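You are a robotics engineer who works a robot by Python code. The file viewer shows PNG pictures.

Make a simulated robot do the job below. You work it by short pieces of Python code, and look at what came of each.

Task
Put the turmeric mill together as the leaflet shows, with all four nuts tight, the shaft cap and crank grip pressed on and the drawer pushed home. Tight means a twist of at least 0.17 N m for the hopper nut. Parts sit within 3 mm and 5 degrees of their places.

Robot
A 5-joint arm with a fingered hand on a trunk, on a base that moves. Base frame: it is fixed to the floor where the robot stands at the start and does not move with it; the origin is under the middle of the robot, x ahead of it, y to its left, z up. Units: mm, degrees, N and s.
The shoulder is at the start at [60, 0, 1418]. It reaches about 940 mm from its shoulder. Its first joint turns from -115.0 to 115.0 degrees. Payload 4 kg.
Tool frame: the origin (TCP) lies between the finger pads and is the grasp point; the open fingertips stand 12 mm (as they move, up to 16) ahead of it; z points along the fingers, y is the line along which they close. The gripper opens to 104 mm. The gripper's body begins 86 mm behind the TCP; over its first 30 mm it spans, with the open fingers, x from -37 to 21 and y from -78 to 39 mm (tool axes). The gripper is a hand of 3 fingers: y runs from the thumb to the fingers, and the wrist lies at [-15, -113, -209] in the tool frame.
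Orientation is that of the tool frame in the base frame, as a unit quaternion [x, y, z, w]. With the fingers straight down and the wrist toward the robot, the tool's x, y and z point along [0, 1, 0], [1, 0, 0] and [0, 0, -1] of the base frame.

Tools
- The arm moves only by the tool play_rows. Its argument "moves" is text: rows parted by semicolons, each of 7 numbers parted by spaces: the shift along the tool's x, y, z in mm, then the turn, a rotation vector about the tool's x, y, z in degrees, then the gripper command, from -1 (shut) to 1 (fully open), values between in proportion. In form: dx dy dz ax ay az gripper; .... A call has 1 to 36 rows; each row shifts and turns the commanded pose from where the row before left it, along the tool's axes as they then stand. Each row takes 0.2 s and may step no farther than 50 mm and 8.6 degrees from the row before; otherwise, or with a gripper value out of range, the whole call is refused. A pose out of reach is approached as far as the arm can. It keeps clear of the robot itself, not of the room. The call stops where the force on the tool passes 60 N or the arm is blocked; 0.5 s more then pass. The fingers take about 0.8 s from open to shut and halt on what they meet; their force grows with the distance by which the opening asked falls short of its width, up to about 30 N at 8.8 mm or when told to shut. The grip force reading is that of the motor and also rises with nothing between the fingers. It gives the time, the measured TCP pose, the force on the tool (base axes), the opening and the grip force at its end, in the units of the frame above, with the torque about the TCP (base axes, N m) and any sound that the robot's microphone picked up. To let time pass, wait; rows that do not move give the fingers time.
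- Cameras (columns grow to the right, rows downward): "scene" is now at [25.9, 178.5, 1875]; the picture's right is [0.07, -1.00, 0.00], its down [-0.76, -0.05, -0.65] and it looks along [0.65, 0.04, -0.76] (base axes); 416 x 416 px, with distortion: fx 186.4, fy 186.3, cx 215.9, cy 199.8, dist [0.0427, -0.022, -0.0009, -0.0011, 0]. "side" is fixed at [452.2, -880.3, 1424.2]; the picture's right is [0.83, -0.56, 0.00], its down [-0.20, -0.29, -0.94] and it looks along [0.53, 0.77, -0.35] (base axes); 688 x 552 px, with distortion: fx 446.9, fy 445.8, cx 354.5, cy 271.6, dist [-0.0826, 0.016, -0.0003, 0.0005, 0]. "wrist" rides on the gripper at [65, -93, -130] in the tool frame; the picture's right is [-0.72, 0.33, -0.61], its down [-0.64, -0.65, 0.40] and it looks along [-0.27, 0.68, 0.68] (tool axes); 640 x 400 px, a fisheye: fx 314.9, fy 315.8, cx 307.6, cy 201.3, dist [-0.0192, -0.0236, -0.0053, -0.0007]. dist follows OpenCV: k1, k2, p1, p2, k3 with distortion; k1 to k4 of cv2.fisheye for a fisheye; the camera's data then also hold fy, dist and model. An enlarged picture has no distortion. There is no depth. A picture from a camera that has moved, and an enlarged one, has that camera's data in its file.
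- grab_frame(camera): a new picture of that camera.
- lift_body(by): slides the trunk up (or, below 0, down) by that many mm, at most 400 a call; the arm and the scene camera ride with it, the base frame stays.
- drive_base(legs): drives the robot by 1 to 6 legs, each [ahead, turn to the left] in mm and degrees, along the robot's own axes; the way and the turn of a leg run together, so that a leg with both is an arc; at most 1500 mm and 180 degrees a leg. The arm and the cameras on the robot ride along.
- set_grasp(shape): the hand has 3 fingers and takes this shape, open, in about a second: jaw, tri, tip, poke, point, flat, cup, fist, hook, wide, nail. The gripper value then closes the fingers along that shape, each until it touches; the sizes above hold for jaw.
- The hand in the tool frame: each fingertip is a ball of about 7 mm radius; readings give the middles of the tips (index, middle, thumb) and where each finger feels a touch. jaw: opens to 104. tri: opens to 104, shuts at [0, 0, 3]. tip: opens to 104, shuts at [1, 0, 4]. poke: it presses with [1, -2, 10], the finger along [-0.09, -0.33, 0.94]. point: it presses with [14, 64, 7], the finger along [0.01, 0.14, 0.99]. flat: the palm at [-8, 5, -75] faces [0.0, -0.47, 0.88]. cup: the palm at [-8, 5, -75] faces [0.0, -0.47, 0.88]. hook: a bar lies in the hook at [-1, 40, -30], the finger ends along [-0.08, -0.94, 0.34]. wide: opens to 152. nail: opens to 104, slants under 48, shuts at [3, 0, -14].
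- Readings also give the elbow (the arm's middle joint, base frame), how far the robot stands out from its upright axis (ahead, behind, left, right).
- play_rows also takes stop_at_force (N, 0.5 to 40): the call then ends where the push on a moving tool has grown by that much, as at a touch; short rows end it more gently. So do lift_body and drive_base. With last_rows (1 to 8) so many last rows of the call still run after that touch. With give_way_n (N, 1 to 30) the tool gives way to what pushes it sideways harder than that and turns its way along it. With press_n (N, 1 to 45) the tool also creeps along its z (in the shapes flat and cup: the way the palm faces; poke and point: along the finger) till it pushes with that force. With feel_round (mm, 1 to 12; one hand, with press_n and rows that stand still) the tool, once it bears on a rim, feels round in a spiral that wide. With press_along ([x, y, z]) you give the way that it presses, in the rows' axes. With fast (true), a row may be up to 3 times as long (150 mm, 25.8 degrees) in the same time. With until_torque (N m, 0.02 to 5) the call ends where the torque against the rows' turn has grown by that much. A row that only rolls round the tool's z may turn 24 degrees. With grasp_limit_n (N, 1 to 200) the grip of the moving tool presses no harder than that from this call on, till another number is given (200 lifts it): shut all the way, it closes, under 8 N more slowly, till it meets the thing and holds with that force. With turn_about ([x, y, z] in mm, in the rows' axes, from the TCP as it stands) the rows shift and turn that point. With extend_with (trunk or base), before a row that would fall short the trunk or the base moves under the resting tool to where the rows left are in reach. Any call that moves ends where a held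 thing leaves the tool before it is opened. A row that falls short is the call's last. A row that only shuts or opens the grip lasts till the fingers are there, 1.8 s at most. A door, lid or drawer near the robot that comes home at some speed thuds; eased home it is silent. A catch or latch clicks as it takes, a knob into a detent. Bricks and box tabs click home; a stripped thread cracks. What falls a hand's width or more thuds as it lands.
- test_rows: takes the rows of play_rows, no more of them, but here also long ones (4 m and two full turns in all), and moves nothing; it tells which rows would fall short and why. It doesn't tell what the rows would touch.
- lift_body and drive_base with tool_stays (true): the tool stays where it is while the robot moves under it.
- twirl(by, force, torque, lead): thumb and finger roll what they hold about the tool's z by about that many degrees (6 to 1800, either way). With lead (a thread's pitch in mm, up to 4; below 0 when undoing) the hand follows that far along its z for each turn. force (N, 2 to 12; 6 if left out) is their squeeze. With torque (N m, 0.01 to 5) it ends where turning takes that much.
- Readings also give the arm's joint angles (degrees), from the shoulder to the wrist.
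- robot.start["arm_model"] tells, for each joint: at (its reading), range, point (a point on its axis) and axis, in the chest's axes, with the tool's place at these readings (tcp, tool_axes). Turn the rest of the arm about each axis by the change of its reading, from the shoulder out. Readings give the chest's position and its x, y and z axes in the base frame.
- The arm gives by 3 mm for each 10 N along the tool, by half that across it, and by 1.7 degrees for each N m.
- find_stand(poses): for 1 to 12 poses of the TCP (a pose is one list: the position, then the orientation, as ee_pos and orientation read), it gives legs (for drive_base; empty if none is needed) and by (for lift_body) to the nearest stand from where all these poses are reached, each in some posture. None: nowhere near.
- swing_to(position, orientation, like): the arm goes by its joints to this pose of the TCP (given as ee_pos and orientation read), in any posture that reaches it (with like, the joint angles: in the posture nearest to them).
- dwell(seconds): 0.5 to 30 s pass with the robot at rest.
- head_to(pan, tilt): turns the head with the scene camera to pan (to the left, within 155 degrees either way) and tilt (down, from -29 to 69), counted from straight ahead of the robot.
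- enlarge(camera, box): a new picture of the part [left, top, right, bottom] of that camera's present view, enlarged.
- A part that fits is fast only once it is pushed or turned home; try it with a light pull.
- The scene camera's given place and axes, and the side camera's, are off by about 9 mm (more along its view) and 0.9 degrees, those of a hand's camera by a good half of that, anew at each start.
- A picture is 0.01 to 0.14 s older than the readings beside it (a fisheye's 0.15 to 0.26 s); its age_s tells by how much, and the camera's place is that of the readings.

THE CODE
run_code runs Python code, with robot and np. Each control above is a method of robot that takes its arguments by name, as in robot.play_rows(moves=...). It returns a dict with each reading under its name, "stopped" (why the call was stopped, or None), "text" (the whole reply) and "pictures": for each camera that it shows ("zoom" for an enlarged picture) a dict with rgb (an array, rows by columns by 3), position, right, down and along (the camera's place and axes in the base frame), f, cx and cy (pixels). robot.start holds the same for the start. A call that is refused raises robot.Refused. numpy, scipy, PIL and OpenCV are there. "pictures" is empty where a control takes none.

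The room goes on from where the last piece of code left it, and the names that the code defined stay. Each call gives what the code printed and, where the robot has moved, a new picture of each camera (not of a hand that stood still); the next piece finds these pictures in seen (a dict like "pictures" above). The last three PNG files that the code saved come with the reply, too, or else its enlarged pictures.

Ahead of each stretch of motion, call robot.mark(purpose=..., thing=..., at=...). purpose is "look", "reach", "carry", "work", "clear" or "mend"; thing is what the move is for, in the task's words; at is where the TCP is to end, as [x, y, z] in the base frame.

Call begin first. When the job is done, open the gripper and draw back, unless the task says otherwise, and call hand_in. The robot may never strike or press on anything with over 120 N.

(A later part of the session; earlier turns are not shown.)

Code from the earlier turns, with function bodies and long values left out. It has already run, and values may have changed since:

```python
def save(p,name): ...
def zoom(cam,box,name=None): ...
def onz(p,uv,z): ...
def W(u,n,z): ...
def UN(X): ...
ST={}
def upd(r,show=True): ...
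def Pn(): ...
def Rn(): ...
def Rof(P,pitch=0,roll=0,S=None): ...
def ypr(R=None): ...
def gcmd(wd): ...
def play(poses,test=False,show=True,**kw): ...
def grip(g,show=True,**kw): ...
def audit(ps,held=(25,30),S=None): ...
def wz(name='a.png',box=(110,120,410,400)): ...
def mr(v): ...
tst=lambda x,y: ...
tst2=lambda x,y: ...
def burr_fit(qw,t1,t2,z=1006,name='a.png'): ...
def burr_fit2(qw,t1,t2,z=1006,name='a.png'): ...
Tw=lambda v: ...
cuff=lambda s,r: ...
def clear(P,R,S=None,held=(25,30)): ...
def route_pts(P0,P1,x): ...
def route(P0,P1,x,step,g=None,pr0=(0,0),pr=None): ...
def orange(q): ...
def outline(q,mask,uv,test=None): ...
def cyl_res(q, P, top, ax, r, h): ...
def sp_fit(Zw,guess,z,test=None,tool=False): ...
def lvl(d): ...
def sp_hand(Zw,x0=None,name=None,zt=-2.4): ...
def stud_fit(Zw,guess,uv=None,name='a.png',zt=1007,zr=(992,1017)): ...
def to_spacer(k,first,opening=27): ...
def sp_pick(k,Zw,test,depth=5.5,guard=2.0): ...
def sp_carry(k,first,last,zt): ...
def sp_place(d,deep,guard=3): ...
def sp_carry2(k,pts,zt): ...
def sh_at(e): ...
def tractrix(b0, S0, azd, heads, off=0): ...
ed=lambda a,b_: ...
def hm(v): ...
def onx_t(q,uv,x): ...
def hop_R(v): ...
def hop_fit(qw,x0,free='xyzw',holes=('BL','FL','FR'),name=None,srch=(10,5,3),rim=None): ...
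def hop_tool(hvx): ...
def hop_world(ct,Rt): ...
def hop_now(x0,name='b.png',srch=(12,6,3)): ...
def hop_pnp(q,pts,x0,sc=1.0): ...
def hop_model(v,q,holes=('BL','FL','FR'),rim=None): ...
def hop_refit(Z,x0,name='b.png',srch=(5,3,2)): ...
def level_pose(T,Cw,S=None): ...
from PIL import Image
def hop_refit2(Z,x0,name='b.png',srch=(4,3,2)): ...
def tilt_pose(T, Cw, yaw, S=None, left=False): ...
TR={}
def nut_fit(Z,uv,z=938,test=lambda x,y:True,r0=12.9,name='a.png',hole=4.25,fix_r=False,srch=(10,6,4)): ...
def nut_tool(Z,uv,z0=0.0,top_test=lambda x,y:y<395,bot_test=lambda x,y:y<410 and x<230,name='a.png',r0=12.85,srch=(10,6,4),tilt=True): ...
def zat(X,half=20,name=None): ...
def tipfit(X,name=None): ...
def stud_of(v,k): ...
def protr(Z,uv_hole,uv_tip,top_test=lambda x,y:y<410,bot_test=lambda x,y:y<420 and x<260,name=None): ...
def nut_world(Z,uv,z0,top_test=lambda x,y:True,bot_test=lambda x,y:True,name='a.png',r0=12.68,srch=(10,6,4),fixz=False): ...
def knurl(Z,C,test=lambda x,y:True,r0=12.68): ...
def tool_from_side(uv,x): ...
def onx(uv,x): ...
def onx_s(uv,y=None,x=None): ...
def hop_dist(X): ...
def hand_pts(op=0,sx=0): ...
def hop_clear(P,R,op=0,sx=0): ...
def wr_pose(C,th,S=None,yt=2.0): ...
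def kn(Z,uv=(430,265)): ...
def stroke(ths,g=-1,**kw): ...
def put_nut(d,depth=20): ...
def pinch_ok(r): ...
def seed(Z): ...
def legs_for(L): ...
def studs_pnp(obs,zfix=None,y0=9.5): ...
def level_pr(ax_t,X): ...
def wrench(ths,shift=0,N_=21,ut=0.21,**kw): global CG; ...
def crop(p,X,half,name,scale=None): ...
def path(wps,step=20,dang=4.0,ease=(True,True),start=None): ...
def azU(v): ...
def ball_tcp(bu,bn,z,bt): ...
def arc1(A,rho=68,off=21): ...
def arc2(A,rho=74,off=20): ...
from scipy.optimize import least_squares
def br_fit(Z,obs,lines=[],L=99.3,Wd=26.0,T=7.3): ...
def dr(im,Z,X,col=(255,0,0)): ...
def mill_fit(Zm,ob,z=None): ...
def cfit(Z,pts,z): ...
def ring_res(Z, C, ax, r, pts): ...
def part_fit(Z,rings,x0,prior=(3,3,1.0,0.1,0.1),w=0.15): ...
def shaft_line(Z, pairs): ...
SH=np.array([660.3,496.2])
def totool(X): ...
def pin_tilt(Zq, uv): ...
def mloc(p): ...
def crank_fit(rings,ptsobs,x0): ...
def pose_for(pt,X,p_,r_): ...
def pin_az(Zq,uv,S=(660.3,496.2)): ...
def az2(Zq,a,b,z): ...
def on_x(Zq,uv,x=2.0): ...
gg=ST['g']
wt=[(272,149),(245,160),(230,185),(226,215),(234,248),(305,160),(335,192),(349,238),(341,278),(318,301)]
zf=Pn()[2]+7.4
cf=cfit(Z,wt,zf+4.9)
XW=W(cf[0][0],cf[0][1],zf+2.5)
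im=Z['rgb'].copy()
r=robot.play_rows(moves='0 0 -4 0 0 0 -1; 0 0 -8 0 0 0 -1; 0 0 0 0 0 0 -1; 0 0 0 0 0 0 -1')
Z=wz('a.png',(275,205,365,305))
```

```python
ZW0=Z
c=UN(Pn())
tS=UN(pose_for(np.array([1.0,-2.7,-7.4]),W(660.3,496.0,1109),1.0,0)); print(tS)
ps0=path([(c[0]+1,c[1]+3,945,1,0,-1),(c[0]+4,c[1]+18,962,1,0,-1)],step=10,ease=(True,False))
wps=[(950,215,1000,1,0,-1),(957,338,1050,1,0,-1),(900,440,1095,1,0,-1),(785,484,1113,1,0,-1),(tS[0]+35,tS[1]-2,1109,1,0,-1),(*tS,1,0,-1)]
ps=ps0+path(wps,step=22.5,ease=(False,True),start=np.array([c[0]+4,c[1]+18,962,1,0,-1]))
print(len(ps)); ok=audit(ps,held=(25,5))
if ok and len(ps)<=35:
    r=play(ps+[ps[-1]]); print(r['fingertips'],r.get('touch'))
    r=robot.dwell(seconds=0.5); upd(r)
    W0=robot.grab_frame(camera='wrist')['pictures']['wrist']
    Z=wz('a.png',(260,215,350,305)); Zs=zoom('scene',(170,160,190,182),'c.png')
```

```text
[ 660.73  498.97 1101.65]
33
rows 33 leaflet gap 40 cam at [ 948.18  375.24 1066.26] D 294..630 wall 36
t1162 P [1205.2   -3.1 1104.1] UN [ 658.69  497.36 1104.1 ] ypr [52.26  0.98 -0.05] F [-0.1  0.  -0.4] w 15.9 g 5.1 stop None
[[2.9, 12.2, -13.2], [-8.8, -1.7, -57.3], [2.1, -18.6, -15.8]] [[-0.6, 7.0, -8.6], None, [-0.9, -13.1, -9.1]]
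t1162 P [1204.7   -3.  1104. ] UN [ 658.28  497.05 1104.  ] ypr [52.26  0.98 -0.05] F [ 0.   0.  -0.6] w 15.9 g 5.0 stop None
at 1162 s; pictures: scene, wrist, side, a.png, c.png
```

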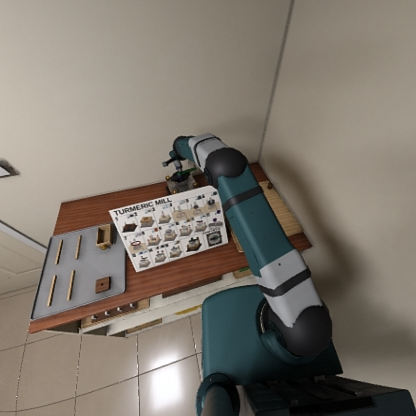

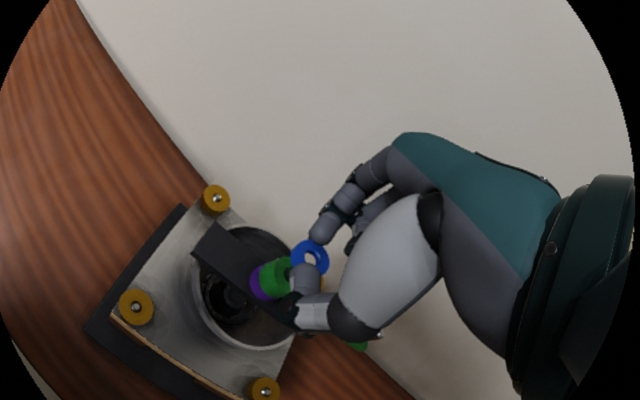

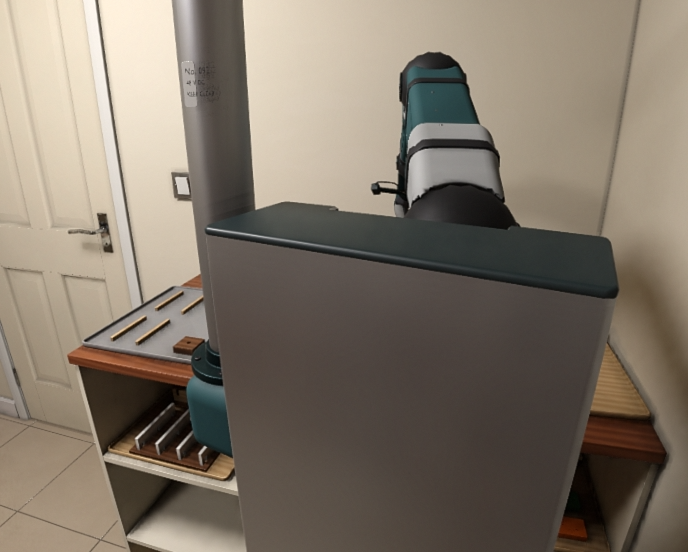

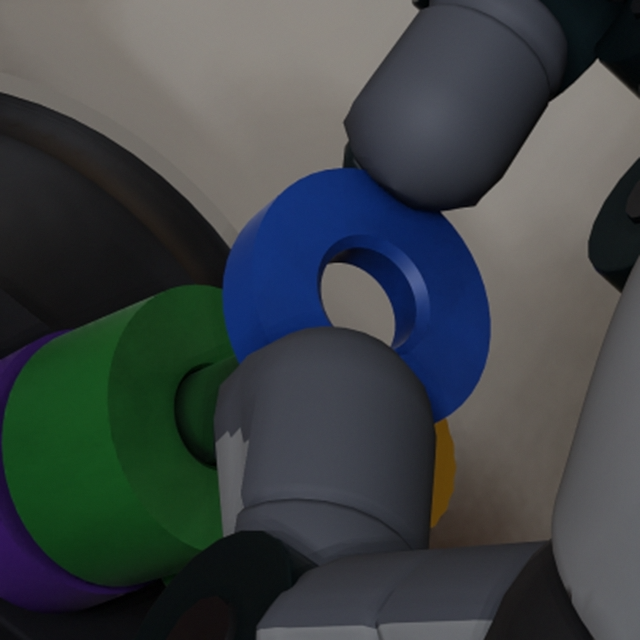

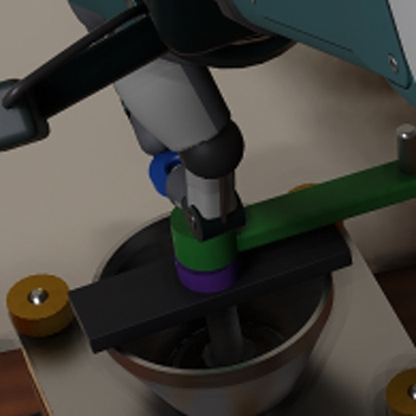

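```python
wt=[(345,168),(305,176),(275,202),(255,245),(250,295),(258,345),(455,228),(480,275),(491,330),(482,375),(455,408)]
wb=[(240,238),(226,268),(222,305),(228,338),(238,360)]
wc=[(360,236),(385,240),(412,262),(429,305),(420,335),(335,245)]
whb=[(335,262),(360,268),(385,292),(395,325)]
x,(Cw,axw),fun=part_fit(Z,[(10.3,0,wt),(10.2,4.7,wb),(5.2,0,wc),(4.25,4.4,whb)],np.array([1,-2.7,-12.3,0,0.]),prior=(3,3,1.0,0.5,0.1))
print(x.round(3),fun.round(2)); print('top',UN(Cw),'bottom',UN(Cw+axw*4.9),'axis',(UN(W(0,0,0)+axw)-UN(W(0,0,0))).round(3))
# the same fit for the picture just after lifting
ht=[(200,285),(160,293),(128,322),(110,375),(110,440),(130,495),(165,535),(205,550)]
for z in (1083.4,1084.4,1085.4): print(z,cfit(Z,ht,z))
hh=[(205,364),(183,378),(175,410),(185,445),(210,467)]
print('hub hole',cfit(Z,hh,1084.4))
```

```text
[ 0.3  -1.47 -9.99 -0.15  0.11] [ 0.14  0.27  0.07 -0.16 -0.15  0.22 -0.09 -0.08  0.18  0.21 -0.13 -0.07  0.03  0.02 -0.1  -0.3  -0.21 -0.12 -0.18 -0.2  -0.54 -0.28  0.03  0.04  0.08  0.18]
top [ 658.3   495.38 1113.96] bottom [ 658.91  496.12 1109.15] axis [ 0.12  0.15 -0.98]
1083.4 (array([664.48, 500.27,  11.93]), 0.21)
1084.4 (array([664.14, 499.54,  11.85]), 0.21)
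1085.4 (array([663.8 , 498.8 ,  11.77]), 0.21)
hub hole (array([663.91, 499.56,   4.65]), 0.03)
at 1162 s; pictures: none, as the robot has not moved
```

```python
ZWa=Z
print(totool(np.array(Z['position'],float)))
Zh=zat(W(662,497,1078),24,'a.png')
Zw_=zat(Cw,16,'b.png')
Zs=zoom('scene',(175,166,185,177),'c.png')
```

```text
[  63.96  -92.55 -129.03]
at 1162 s; pictures: a.png, b.png, c.png
```

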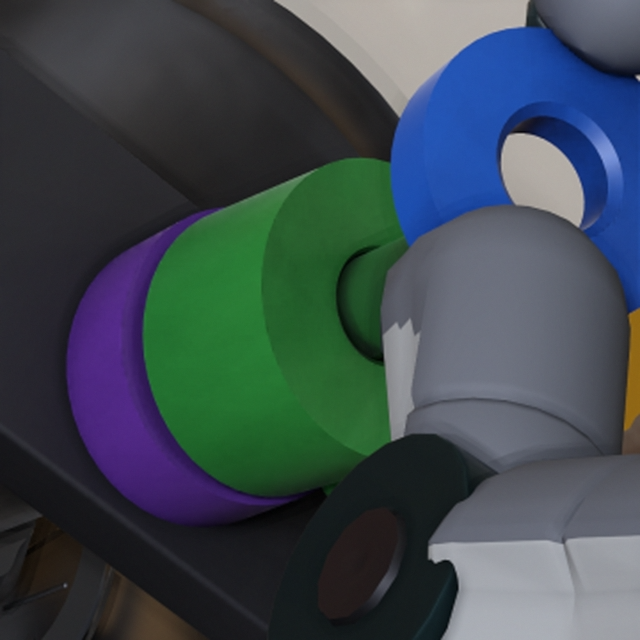

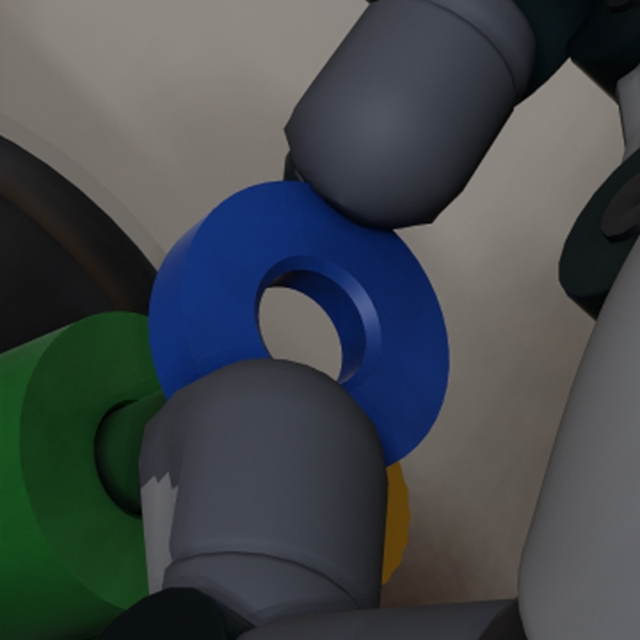

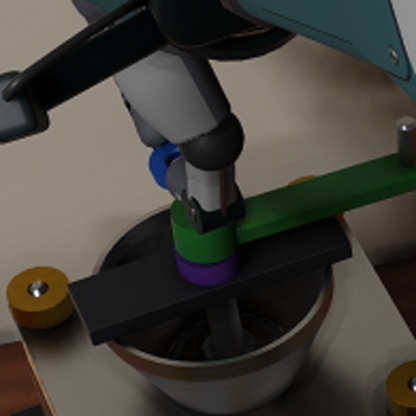

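```python
from scipy.ndimage import map_coordinates, gaussian_filter
def snap(Zq,pts,cen,chan,srch=7):
    im=gaussian_filter(chan(Zq['rgb'].astype(float)),1.0); out=[]
    for p in pts:
        p=np.array(p,float); n=p-np.array(cen,float); n/=np.linalg.norm(n); s=np.linspace(-srch,srch,int(srch*8+1))
        t=np.array([-n[1],n[0]])
        prof=np.mean([map_coordinates(im,[p[1]+s*n[1]+k*t[1],p[0]+s*n[0]+k*t[0]],order=1) for k in (-1,0,1)],0)
        g=np.abs(np.gradient(prof)); i=np.argmax(g); out.append(tuple(p+s[i]*n))
    return out
blue=lambda im: im[...,2]-im[...,0]; green=lambda im: im[...,1]-(im[...,0]+im[...,2])/2; lum=lambda im: im.sum(-1); purple=lambda im:(im[...,0]+im[...,2])/2-im[...,1]
cw=(318,322)
wt=snap(Zw_,[(285,181),(255,185),(225,200),(410,250),(435,292),(448,340),(448,385),(435,425),(410,452)],cw,blue)+snap(Zw_,[(200,232),(184,275),(182,320),(188,365)],cw,lum,5)
wb=snap(Zw_,[(165,258),(153,288),(148,325),(153,365),(163,392)],(285,335),blue)
wc=snap(Zw_,[(305,255),(335,262),(362,287),(379,325),(378,360),(275,266)],cw,lum,4)
whb=snap(Zw_,[(275,287),(298,291),(322,312),(338,345)],(297,340),blue)
wht=snap(Zw_,[(258,310),(259,330),(267,352)],cw,blue)
for zp in (1.0,3.0):
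    x,(Cw,axw),fun=part_fit(Zw_,[(10.35,0,wt),(10.3,4.6,wb),(5.3,0,wc),(4.3,4.0,whb),(4.3,0.9,wht)],np.array([1,-2.7,-12.0,0,0.]),prior=(3,3,zp,0.5,0.15))
    print(x.round(3),fun.round(2)); print('top',UN(Cw),'bottom',UN(Cw+axw*4.8),'axis',(UN(W(0,0,0)+axw)-UN(W(0,0,0))).round(3))
ht=snap(Zh,[(365,157),(335,161),(305,177),(278,215),(263,270),(264,325),(282,380),(320,427),(355,452)],(385,300),green,5)
hb=snap(Zh,[(180,236),(155,275),(144,330),(150,385),(175,440),(215,478),(265,497)],(265,350),green)
pb=snap(Zh,[(105,267),(78,305),(66,365),(75,420),(100,470),(140,510),(190,525)],(190,380),purple)
for nm,pts,z in (('hub top',ht,1084.4),('hub bottom',hb,1069.2),('bushing bottom',pb,1060)):
    print(nm,[cfit(Zh,pts,z+dz) for dz in (0,3,6)])
```

```text
[  0.76  -1.96 -10.93  -0.12   0.04] [-0.01  0.04  0.1   0.06  0.16  0.19  0.13  0.02 -0.13  0.16 -0.19 -0.02  0.05  0.    0.05  0.06 -0.01 -0.08 -0.26 -0.26 -0.24 -0.25 -0.42 -0.27  0.28 -0.07
  0.02  0.08  0.08 -0.13 -0.34]
top [ 657.95  494.8  1114.89] bottom [ 658.45  495.19 1110.13] axis [ 0.1   0.08 -0.99]
[  0.61  -1.72 -10.62  -0.12   0.04] [ 0.01  0.05  0.11  0.07  0.16  0.19  0.15  0.04 -0.09  0.16 -0.2  -0.04  0.05  0.03  0.07  0.08  0.01 -0.06 -0.26 -0.26 -0.24 -0.25 -0.4  -0.28  0.29 -0.08
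  0.01  0.06  0.07 -0.14 -0.34]
top [ 658.05  495.07 1114.58] bottom [ 658.57  495.47 1109.83] axis [ 0.11  0.08 -0.99]
hub top [(array([664.02, 499.85,  11.8 ]), 0.13), (array([663.  , 497.64,  11.56]), 0.13), (array([661.98, 495.44,  11.32]), 0.13)]
hub bottom [(array([663.  , 499.3 ,  11.79]), 0.05), (array([662.09, 497.31,  11.57]), 0.05), (array([661.18, 495.32,  11.35]), 0.04)]
bushing bottom [(array([662.14, 498.18,  11.97]), 0.02), (array([661.3 , 496.32,  11.76]), 0.02), (array([660.45, 494.45,  11.55]), 0.02)]
at 1162 s; pictures: none, as the robot has not moved
```

```python
Bw=(W(658.5,495.3,1110.0)); wb_t=totool(Bw); axw_t=Rn().T@axw
pr=level_pr(axw_t,W(*SH,1105)); print(pr,wb_t,axw_t)
pl,rl=pr[0]*0.85+0.15,pr[1]*0.85
P1=pose_for(wb_t,W(662.8,498.1,1104.2),pl,rl); t=UN(P1); print(t)
ps=path([(*t,pl,rl,-1)],step=3,dang=2.5)
r=play(ps+[ps[-1]]*2,stop_at_force=2.5); print(r['fingertips'],r.get('touch'))
r=robot.dwell(seconds=0.5); upd(r)
W0=robot.grab_frame(camera='wrist')['pictures']['wrist']
Zh=zat(W(662,497,1078),24,'a.png')
Zw_=zat(Pn()+Rn()@wb_t+np.array([0,0,4]),16,'b.png')
Zs=zoom('scene',(175,166,185,177),'c.png')
```

```text
[-1.92 12.28] [ 0.12 -1.66 -6.03] [-0.12  0.04  0.99]
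[ 662.23  499.53 1098.14]
t1164 P [1209.7   -5.2 1096.9] UN [ 663.22  499.38 1096.9 ] ypr [51.45 -1.25 10.12] F [-0.4 -0.6 -0.7] w 15.9 g 5.2 stop None
[[2.9, 12.2, -13.2], [-8.8, -1.7, -57.3], [2.1, -18.6, -15.8]] [[-1.8, 7.5, -8.8], None, [0.3, -12.8, -9.2]]
t1165 P [1209.8   -5.3 1096.8] UN [ 663.37  499.39 1096.8 ] ypr [51.45 -1.25 10.12] F [ 0.1  0.4 -0.1] w 15.9 g 5.2 stop None
at 1165 s; pictures: scene, wrist, side, a.png, b.png, c.png
```

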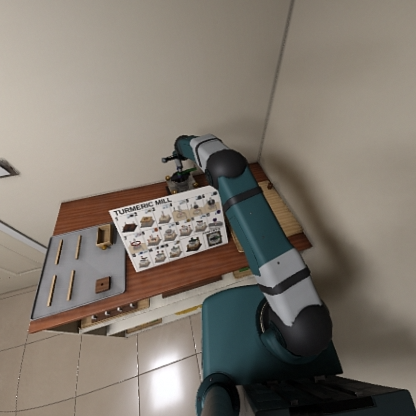

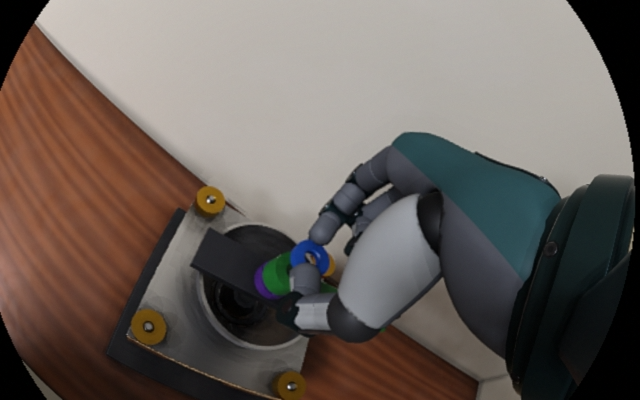

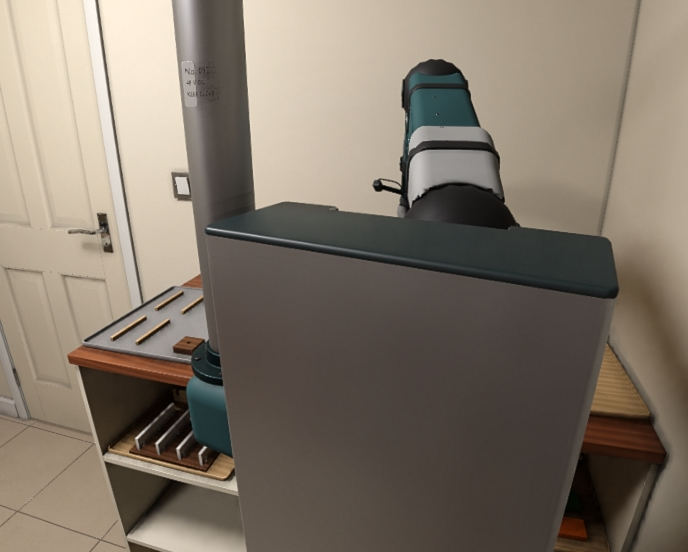

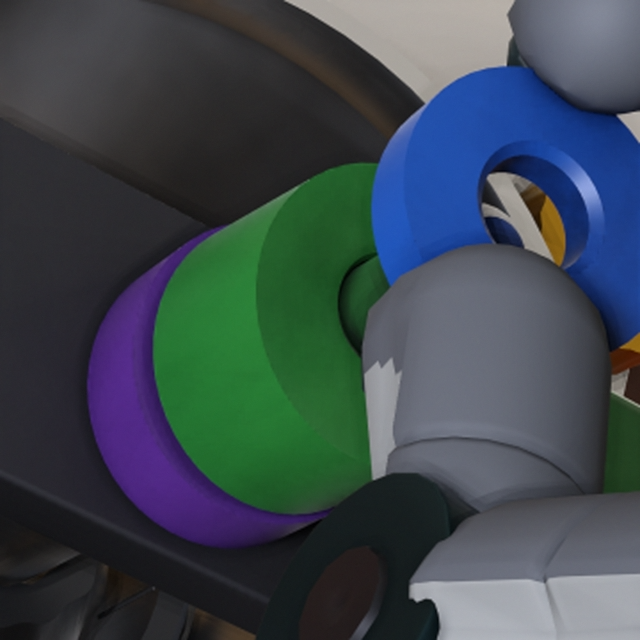

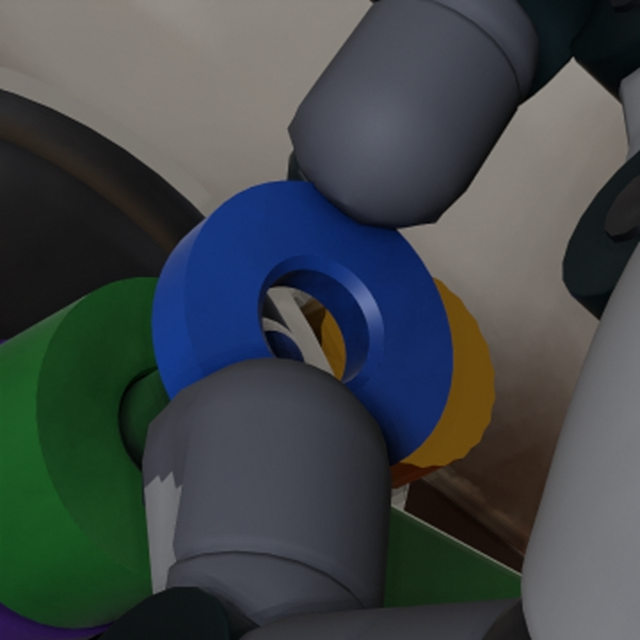

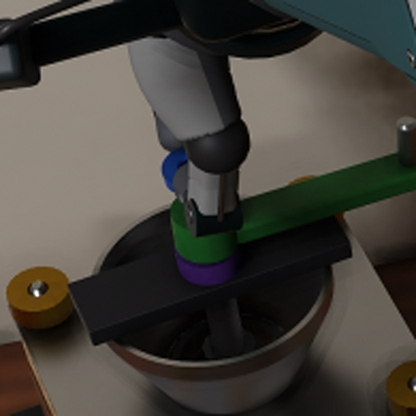

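```python
cw=(321,322)
wt=snap(Zw_,[(288,181),(258,185),(228,200),(413,250),(438,292),(451,340),(451,385),(438,425),(413,452)],cw,blue)+snap(Zw_,[(203,232),(188,275),(186,320),(193,362)],cw,lum,5)
wb=snap(Zw_,[(168,258),(156,288),(151,325),(156,365),(166,392)],(288,335),blue)
wc=snap(Zw_,[(308,255),(338,262),(365,287),(382,325),(381,360),(278,266)],cw,lum,4)
x,(Cw,axw),fun=part_fit(Zw_,[(10.35,0,wt),(10.3,4.6,wb),(5.2,0,wc)],np.array([0.7,-1.8,-10.8,-0.12,0.04]),prior=(3,3,1.0,0.3,0.05))
Bw=Cw+axw*4.8
print(x.round(3),fun.std().round(2)); print('top',UN(Cw),'bottom',UN(Bw),'axis',(UN(W(0,0,0)+axw)-UN(W(0,0,0))).round(3))
def cfix(Zq,pts,z,r_,x0):
    X=np.array([UN(onz(Zq,p,z))[:2] for p in pts]); s=least_squares(lambda v: np.linalg.norm(X-v,axis=1)-r_,x0); return s.x.round(2),round(float(s.fun.std()),2)
for z in (1099.5,1100.5,1101.5):
    print(z,cfix(Zw_,[(266,331),(278,333),(290,341),(299,354)],z,2.7,[662,498]),cfix(Zw_,[(264,318),(283,323),(300,338),(308,358)],z-1.2,3.9,[662,498]))
pb=snap(Zh,[(125,295),(98,335),(87,390),(97,445),(125,495),(170,533),(215,547)],(215,400),purple)
print('bushing',cfit(Zh,pb,1060))
print('hub hole',cfix(Zh,[(375,255),(350,268),(338,300),(343,330),(358,352)],1084.8,4.65,[662,498]))
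```

```text
[  2.51  -2.14 -10.83  -0.15   0.03] 0.11
top [ 662.05  497.51 1107.88] bottom [ 662.28  497.51 1103.09] axis [ 0.05 -0.   -1.  ]
1099.5 (array([663.27, 498.03]), 0.03) (array([663.39, 498.45]), 0.11)
1100.5 (array([662.91, 497.34]), 0.03) (array([663.03, 497.76]), 0.11)
1101.5 (array([662.56, 496.66]), 0.03) (array([662.67, 497.07]), 0.11)
bushing (array([662.01, 497.53,  11.92]), 0.01)
hub hole (array([663.65, 498.42]), 0.09)
at 1165 s; pictures: none, as the robot has not moved
```

```python
c=UN(Pn()); y=ypr(); tg=c[:2]+np.array([0.7,0.1]); zc0=c[2]
s0=np.array([*tg,c[2]-1,y[1],y[2],-1])
ps=path([tuple(s0)],step=3,ease=(False,False))+path([(*tg,c[2]-8,y[1],y[2],-1)],step=1.4,ease=(False,False),start=s0)
ps+=path([(*tg,c[2]-18.5,y[1],y[2],-1)],step=2.1,ease=(False,False),start=np.array([*tg,c[2]-8,y[1],y[2],-1]))
r=play(ps+[ps[-1]],stop_at_force=2.0); print(r['fingertips'],r.get('touch'))
r=robot.dwell(seconds=0.5); upd(r); print(r['mean force'],'down by',zc0-Pn()[2])
W0=robot.grab_frame(camera='wrist')['pictures']['wrist']
Zw_=zat(Pn()+Rn()@wb_t+np.array([0,0,2]),24,'b.png')
Zs=zoom('scene',(175,166,185,177),'c.png')
```

```text
t1168 P [1209.3   -4.8 1081. ] UN [ 662.66  499.34 1081.  ] ypr [51.45 -1.25 10.12] F [0.2 0.7 1.3] w 16.0 g 4.8 stop stopped in row 12: the force on the tool changed by as much as was asked; the commanded pose now lies on the row's line, as far along as the tool got
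[[2.9, 12.2, -13.2], [-8.8, -1.7, -57.3], [2.1, -18.6, -15.8]] [[-0.2, 7.1, -9.7], None, [-0.1, -13.1, -9.2]]
t1168 P [1209.3   -4.7 1080.9] UN [ 662.58  499.4  1080.9 ] ypr [51.45 -1.25 10.12] F [0.4 0.1 0.8] w 16.0 g 4.8 stop None
[-0.23, -0.01, 1.11] down by 15.899999999999864
at 1168 s; pictures: scene, wrist, side, b.png, c.png
```

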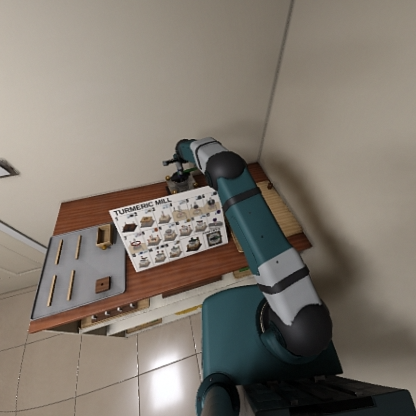

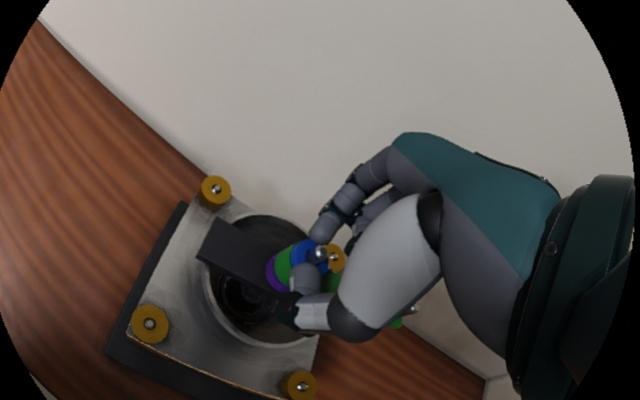

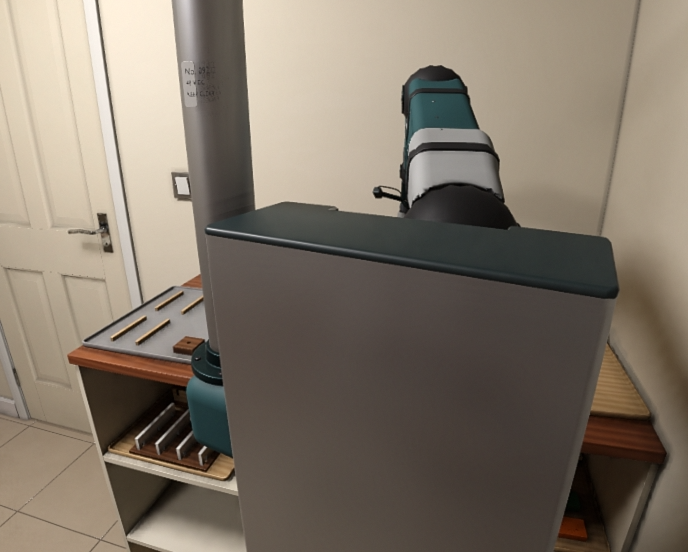

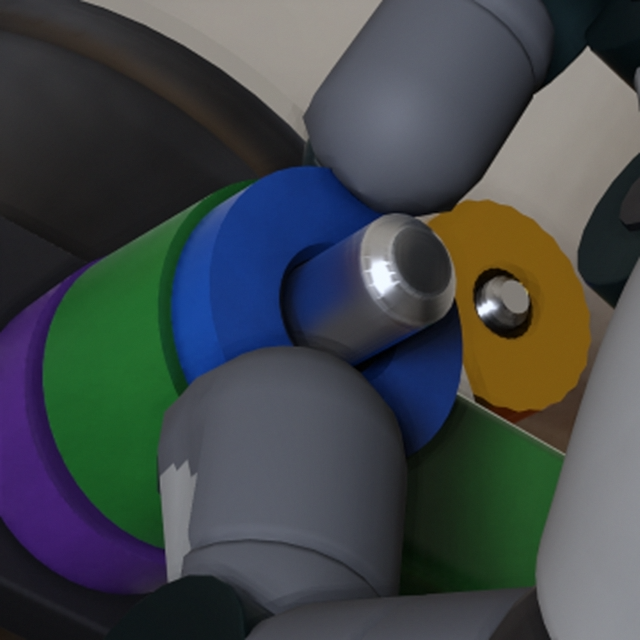

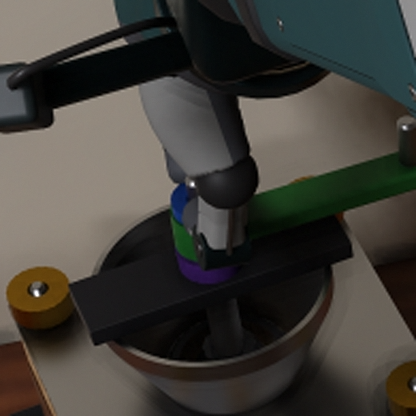

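```python
robot.mark(purpose='clear',thing='blue washer',at=[float(v) for v in Pn()+np.array([0,0,30])])
r=grip(gcmd(31))
W0=robot.grab_frame(camera='wrist')['pictures']['wrist']
ZWs=zat(Pn()+Rn()@wb_t+np.array([0,0,2]),24,'a.png')
save(TR['cap'],'b.png'); save(TR['grip'],'c.png')
```

```text
t1170 P [1208.4   -3.7 1079.5] UN [ 661.24  499.38 1079.5 ] ypr [51.37 -1.47 10.02] F [1.  0.6 1. ] w 30.9 g 0.1 stop None
tips [[2.2, 23.1, -14.0], [-9.0, -3.6, -48.3], [2.1, -24.4, -15.1]] touch None
at 1170 s; pictures: scene, wrist, side, a.png, b.png, c.png
```

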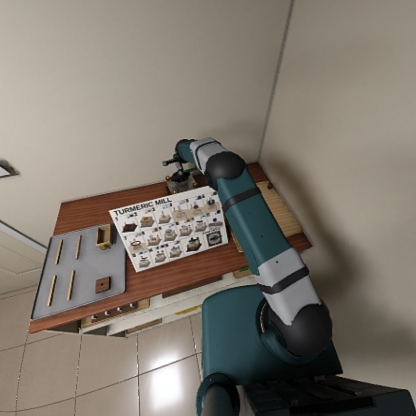

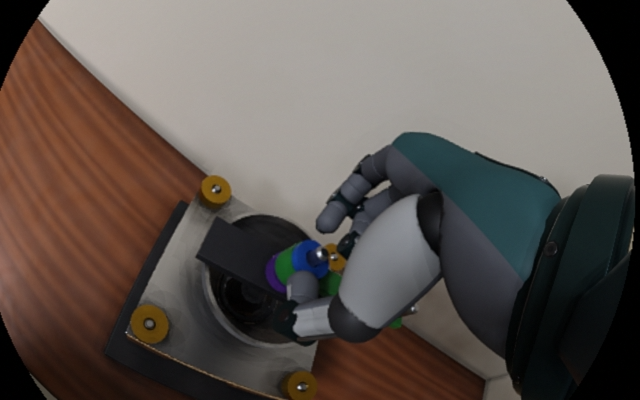

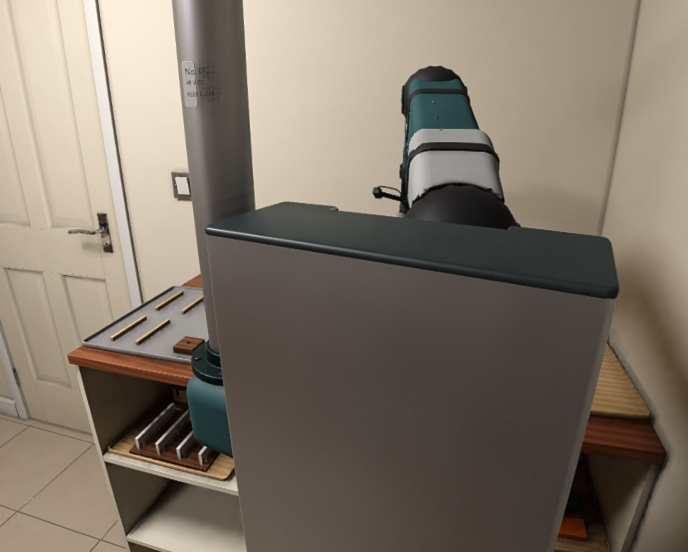

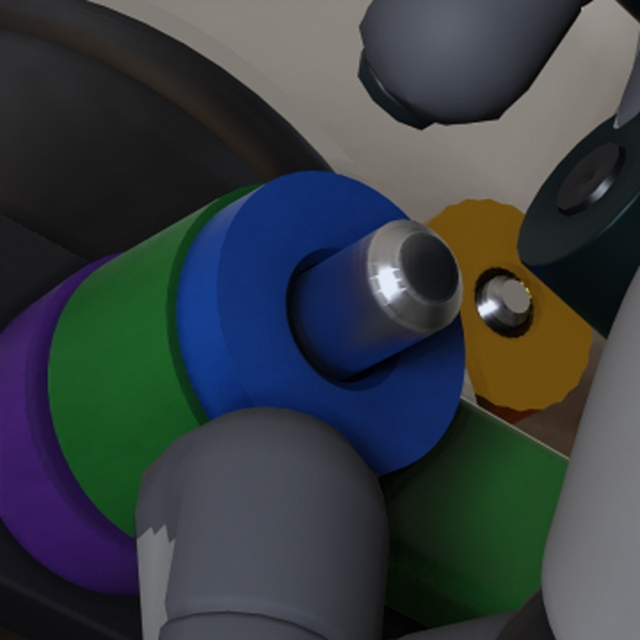

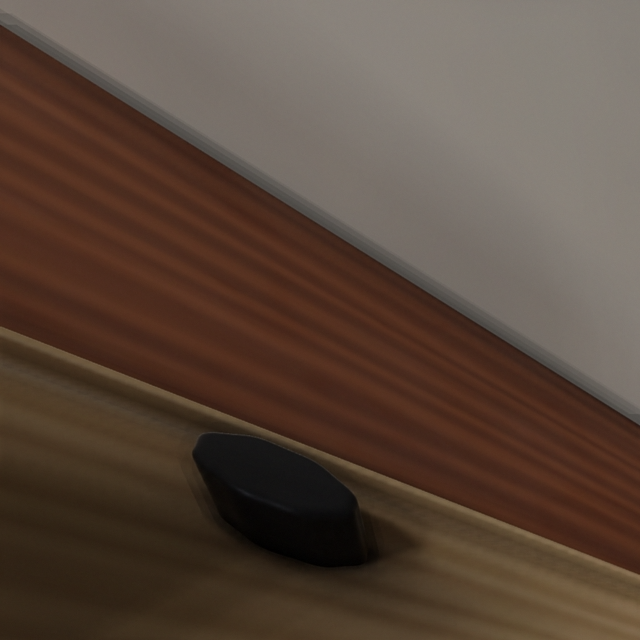

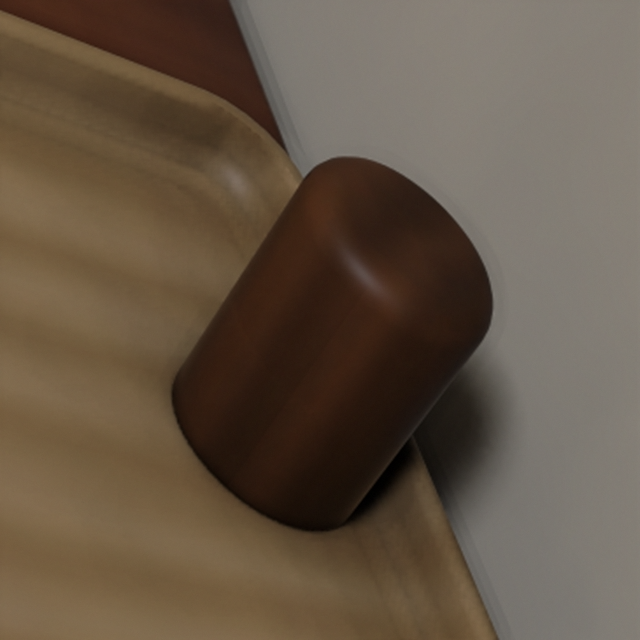

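```python
Sx=UN(onz(ZWs,(428,261),1100.5)); print('shaft top',Sx)
print('washer',cfit(ZWs,[(310,171),(265,184),(232,225),(218,290),(226,350),(245,400),(365,185),(464,345),(460,400),(435,448),(395,471)],1091.3))
c=UN(Pn()); y=ypr(); gg=ST['g']
tP=ball_tcp(927,389,968,(-2.0,0.3))
wps=[(c[0],c[1],1092,y[1],y[2],gg),(c[0]+6,c[1],1106,0,y[2]*0.7,gg),(705,495,1116,0,3,gg),(790,478,1108,0,0,gg),(880,440,1065,0,0,gg),(920,402,1005,0,0,gg),(tP[0],tP[1],970,0,0,gg)]
ps=path(wps[:2],step=11,ease=(True,False))+path(wps[2:],step=28,ease=(False,True),start=np.array(wps[1]))
print(len(ps)); ok=audit(ps,held=(25,13))
if ok:
    robot.mark(purpose='reach',thing='black shaft cap',at=[float(v) for v in W(tP[0],tP[1],940)])
    r=play(ps+[ps[-1]])
    r=robot.set_grasp(shape='jaw'); upd(r); ST['g']=1; print(r['fingertips'])
    W0=robot.grab_frame(camera='wrist')['pictures']['wrist']
    Z=zat(W(927,395,935),40,'a.png')
    Zs=zoom('scene',(166,160,198,190),'c.png')
    Zg=zat(W(1148,383,940),45,'b.png'); TR['grip2']=Zg
```

```text
shaft top [ 662.58  499.22 1100.5 ]
washer (array([662.58, 498.17,  10.18]), 0.27)
18
rows 18 leaflet gap 38 cam at [ 909.6   415.56 1029.85] D 529..636 wall 32
t1174 P [1299.8 -274.4  970.3] UN [925.4  390.51 970.3 ] ypr [29.92 -0.1  -0.1 ] F [-0.6 -0.3  0.9] w 30.9 g 0.1 stop None
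t1175 P [1300.  -274.5  970.8] UN [925.6  390.59 970.8 ] ypr [29.92 -0.1  -0.1 ] F [-0.2 -0.1  0.1] w 93.3 g 0.1 stop None
[[4.8, 57.3, 2.9], [-11.8, 51.5, 3.6], [1.2, -58.0, 2.6]]
at 1175 s; pictures: scene, wrist, side, a.png, c.png, b.png
```

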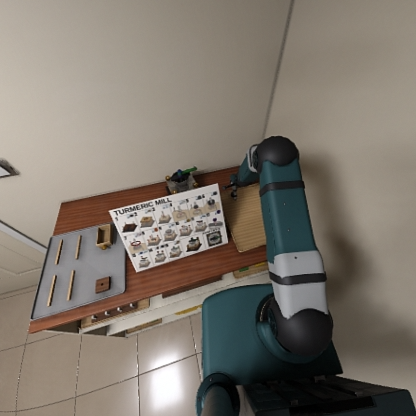

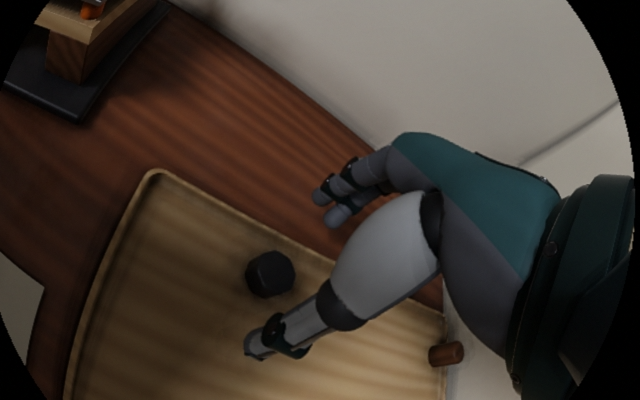

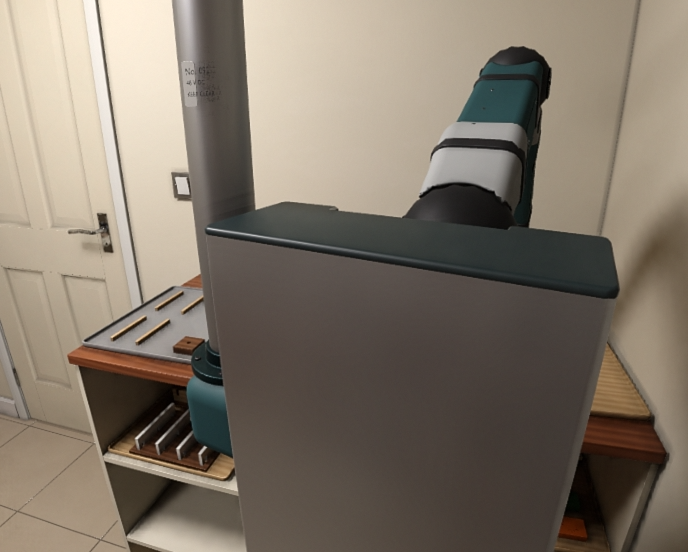

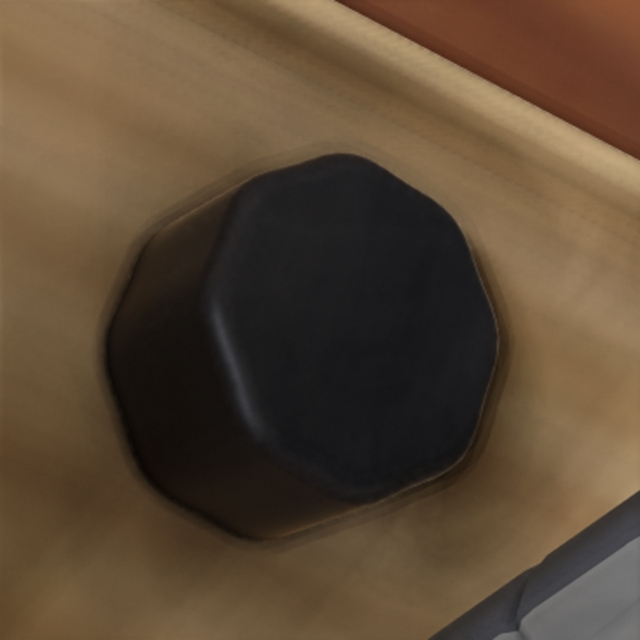

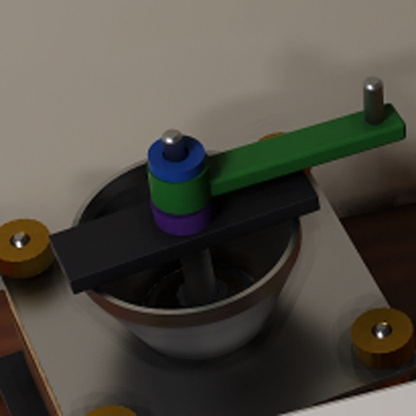

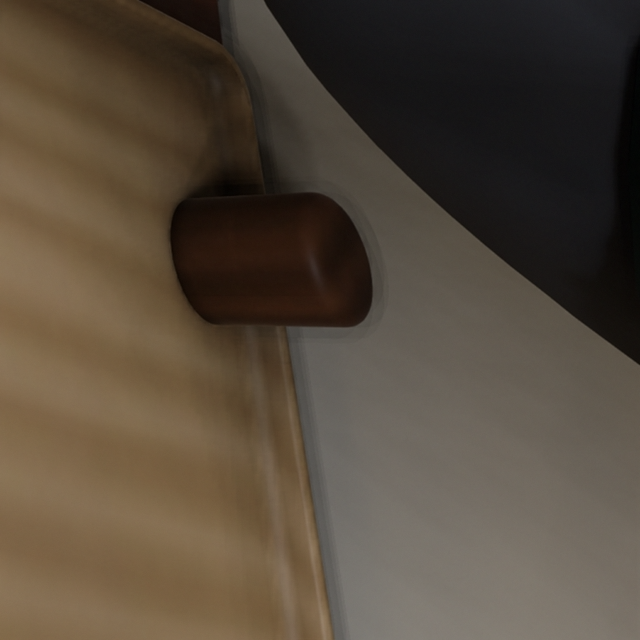

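```python
ZCap=Z
lt=[(345,153),(447,207),(499,330),(466,462),(355,503),(243,185)]
lb=[(150,238),(107,350),(148,478),(258,541)]
for z in (938,939,940,941,942): print(z,cfit(Z,lt,z))
print('bottom',cfit(Z,lb,925.0))
cC=cfit(Z,lb,925.0)[0][:2]
print('lobe az',[round(float(np.degrees(np.arctan2(*(UN(onz(Z,p,925))[:2]-cC)[::-1]))),1) for p in lb], azU(Rn()[:,1]))
print('rim',[UN(onz(Z,uv,932.6)).round(1) for uv in [(400,70),(600,180),(400,35),(600,140)]],'foot',[UN(onz(Z,uv,924.7)).round(1) for uv in [(380,115),(590,235)]])
```

```text
938 (array([928.74, 394.58,  14.97]), 0.14)
939 (array([928.21, 394.07,  14.88]), 0.14)
940 (array([927.69, 393.56,  14.79]), 0.14)
941 (array([927.16, 393.05,  14.7 ]), 0.14)
942 (array([926.64, 392.54,  14.6 ]), 0.14)
bottom (array([927.46, 393.38,  14.84]), 0.04)
lobe az [155.9, -161.3, -117.8, -72.7] 78.94181881114588
rim [array([929.1, 422.1, 932.6]), array([953.3, 422.5, 932.6]), array([928.1, 425.5, 932.6]), array([952.4, 426.6, 932.6])] foot [array([932.3, 421.8, 924.7]), array([958.6, 421.5, 924.7])]
at 1175 s; pictures: none, as the robot has not moved
```

```python
g38=gcmd(38)
t1=ball_tcp(*cC,942.5,(-2.0,3.2)); t2=ball_tcp(*cC,938.6,(-2.0,6.2)); print(t1,t2)
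ps=[(W(t1[0],t1[1],z),Rof(W(t1[0],t1[1],z),0,0),g) for z,g in ((969,gcmd(70)),(966,g38),(963,g38),(960,g38),(956,g38),(951,g38),(946.5,g38),(942.5,g38))]
ps+=path([(*t2,0,0,g38)],step=2,ease=(False,False),start=np.array([*t1,0,0,g38]))
r=play(ps+[ps[-1]],stop_at_force=4); print(r['fingertips'],r.get('touch'))
W0=robot.grab_frame(camera='wrist')['pictures']['wrist']
Z=zat(Pn()+Rn()@np.array([0,0,4]),45,'a.png')
```

```text
[924.89 390.62 942.5 ] [924.32 387.67 938.6 ]
t1178 P [1297.3 -275.7  940.4] UN [924.73 387.77 940.4 ] ypr [30.06  0.77  0.08] F [-2.1 -2.3  1.3] w 37.8 g 0.1 stop stopped in row 12: the force on the tool changed by as much as was asked; the commanded pose now lies on the row's line, as far along as the tool got
[[6.0, 25.0, 3.3], [-11.2, 27.5, 3.8], [0.0, -26.6, 2.9]] [[11.4, 31.5, 6.8], None, None]
at 1178 s; pictures: scene, wrist, side, a.png
```

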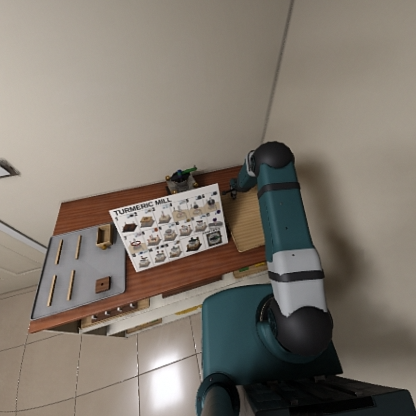

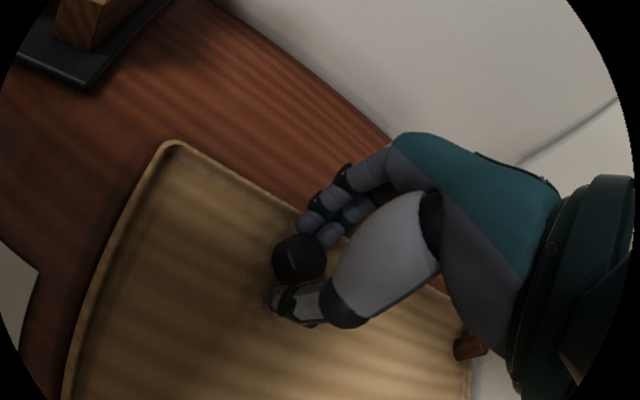

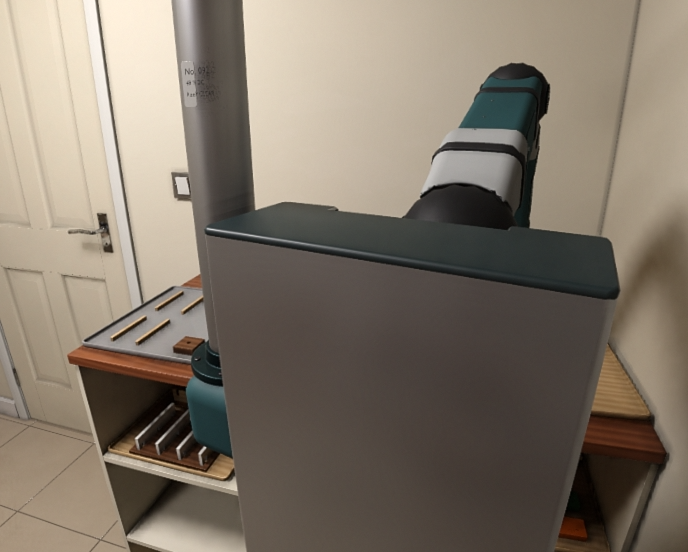

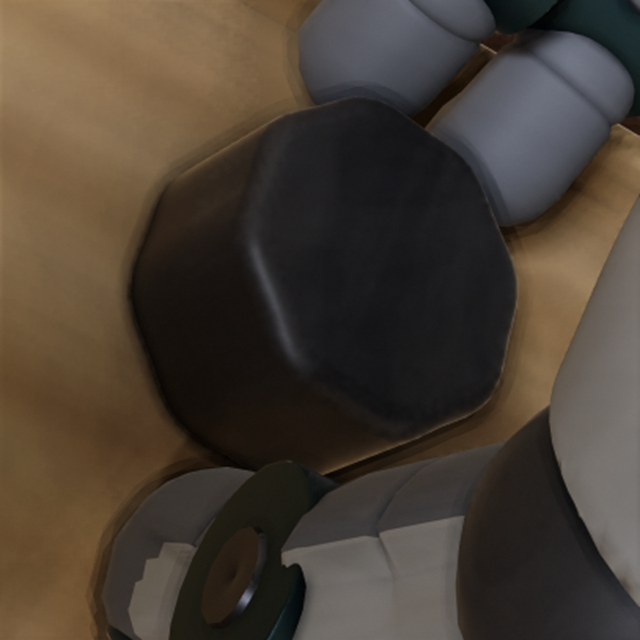

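```python
lt=[(358,97),(458,153),(517,280),(495,397),(398,438),(272,122)]
cf=cfit(Z,lt,940.4); xt=totool(W(cf[0][0],cf[0][1],940.4)); print(cf,xt,totool(np.array(Z['position'],float)))
dx=float(np.clip(xt[0]-(-1.0),-2,2))
r=robot.play_rows(moves=f'{dx/2:.2f} -1.5 0 0 0 0 {g38}; {dx/2:.2f} -1.5 1 0 0 0 {g38}; 0 0 0.7 0 0 0 -1; 0 0 0 0 0 0 -1; 0 0 0 0 0 0 -1; 0 0 0 0 0 0 -1',grasp_limit_n=8); upd(r); ST['g']=-1
r=robot.dwell(seconds=0.5); upd(r); print(r['mean force'],r['fingertips'],r.get('touch'))
W0=robot.grab_frame(camera='wrist')['pictures']['wrist']
Z=wz('a.png',(255,215,345,305))
```

```text
(array([926.92, 393.7 ,  14.56]), 0.15) [-1.01  6.24  0.08] [  65.05  -92.18 -129.09]
t1180 P [1295.5 -277.1  938.5] UN [924.61 385.49 938.5 ] ypr [29.96  0.77  0.08] F [-1.  -0.2  0. ] w 24.1 g 7.3 stop None
t1181 P [1295.5 -277.1  938.5] UN [924.61 385.49 938.5 ] ypr [29.96  0.77  0.08] F [-0.3 -0.3  0.5] w 24.1 g 8.0 stop None
[-0.12, -0.17, 0.17] [[5.8, 17.8, 3.6], [-10.8, 17.2, 3.7], [0.0, -21.4, 2.9]] [[4.0, 12.4, 4.4], [-9.5, 11.3, 3.9], [-1.2, -15.7, 3.2]]
at 1181 s; pictures: scene, wrist, side, a.png
```

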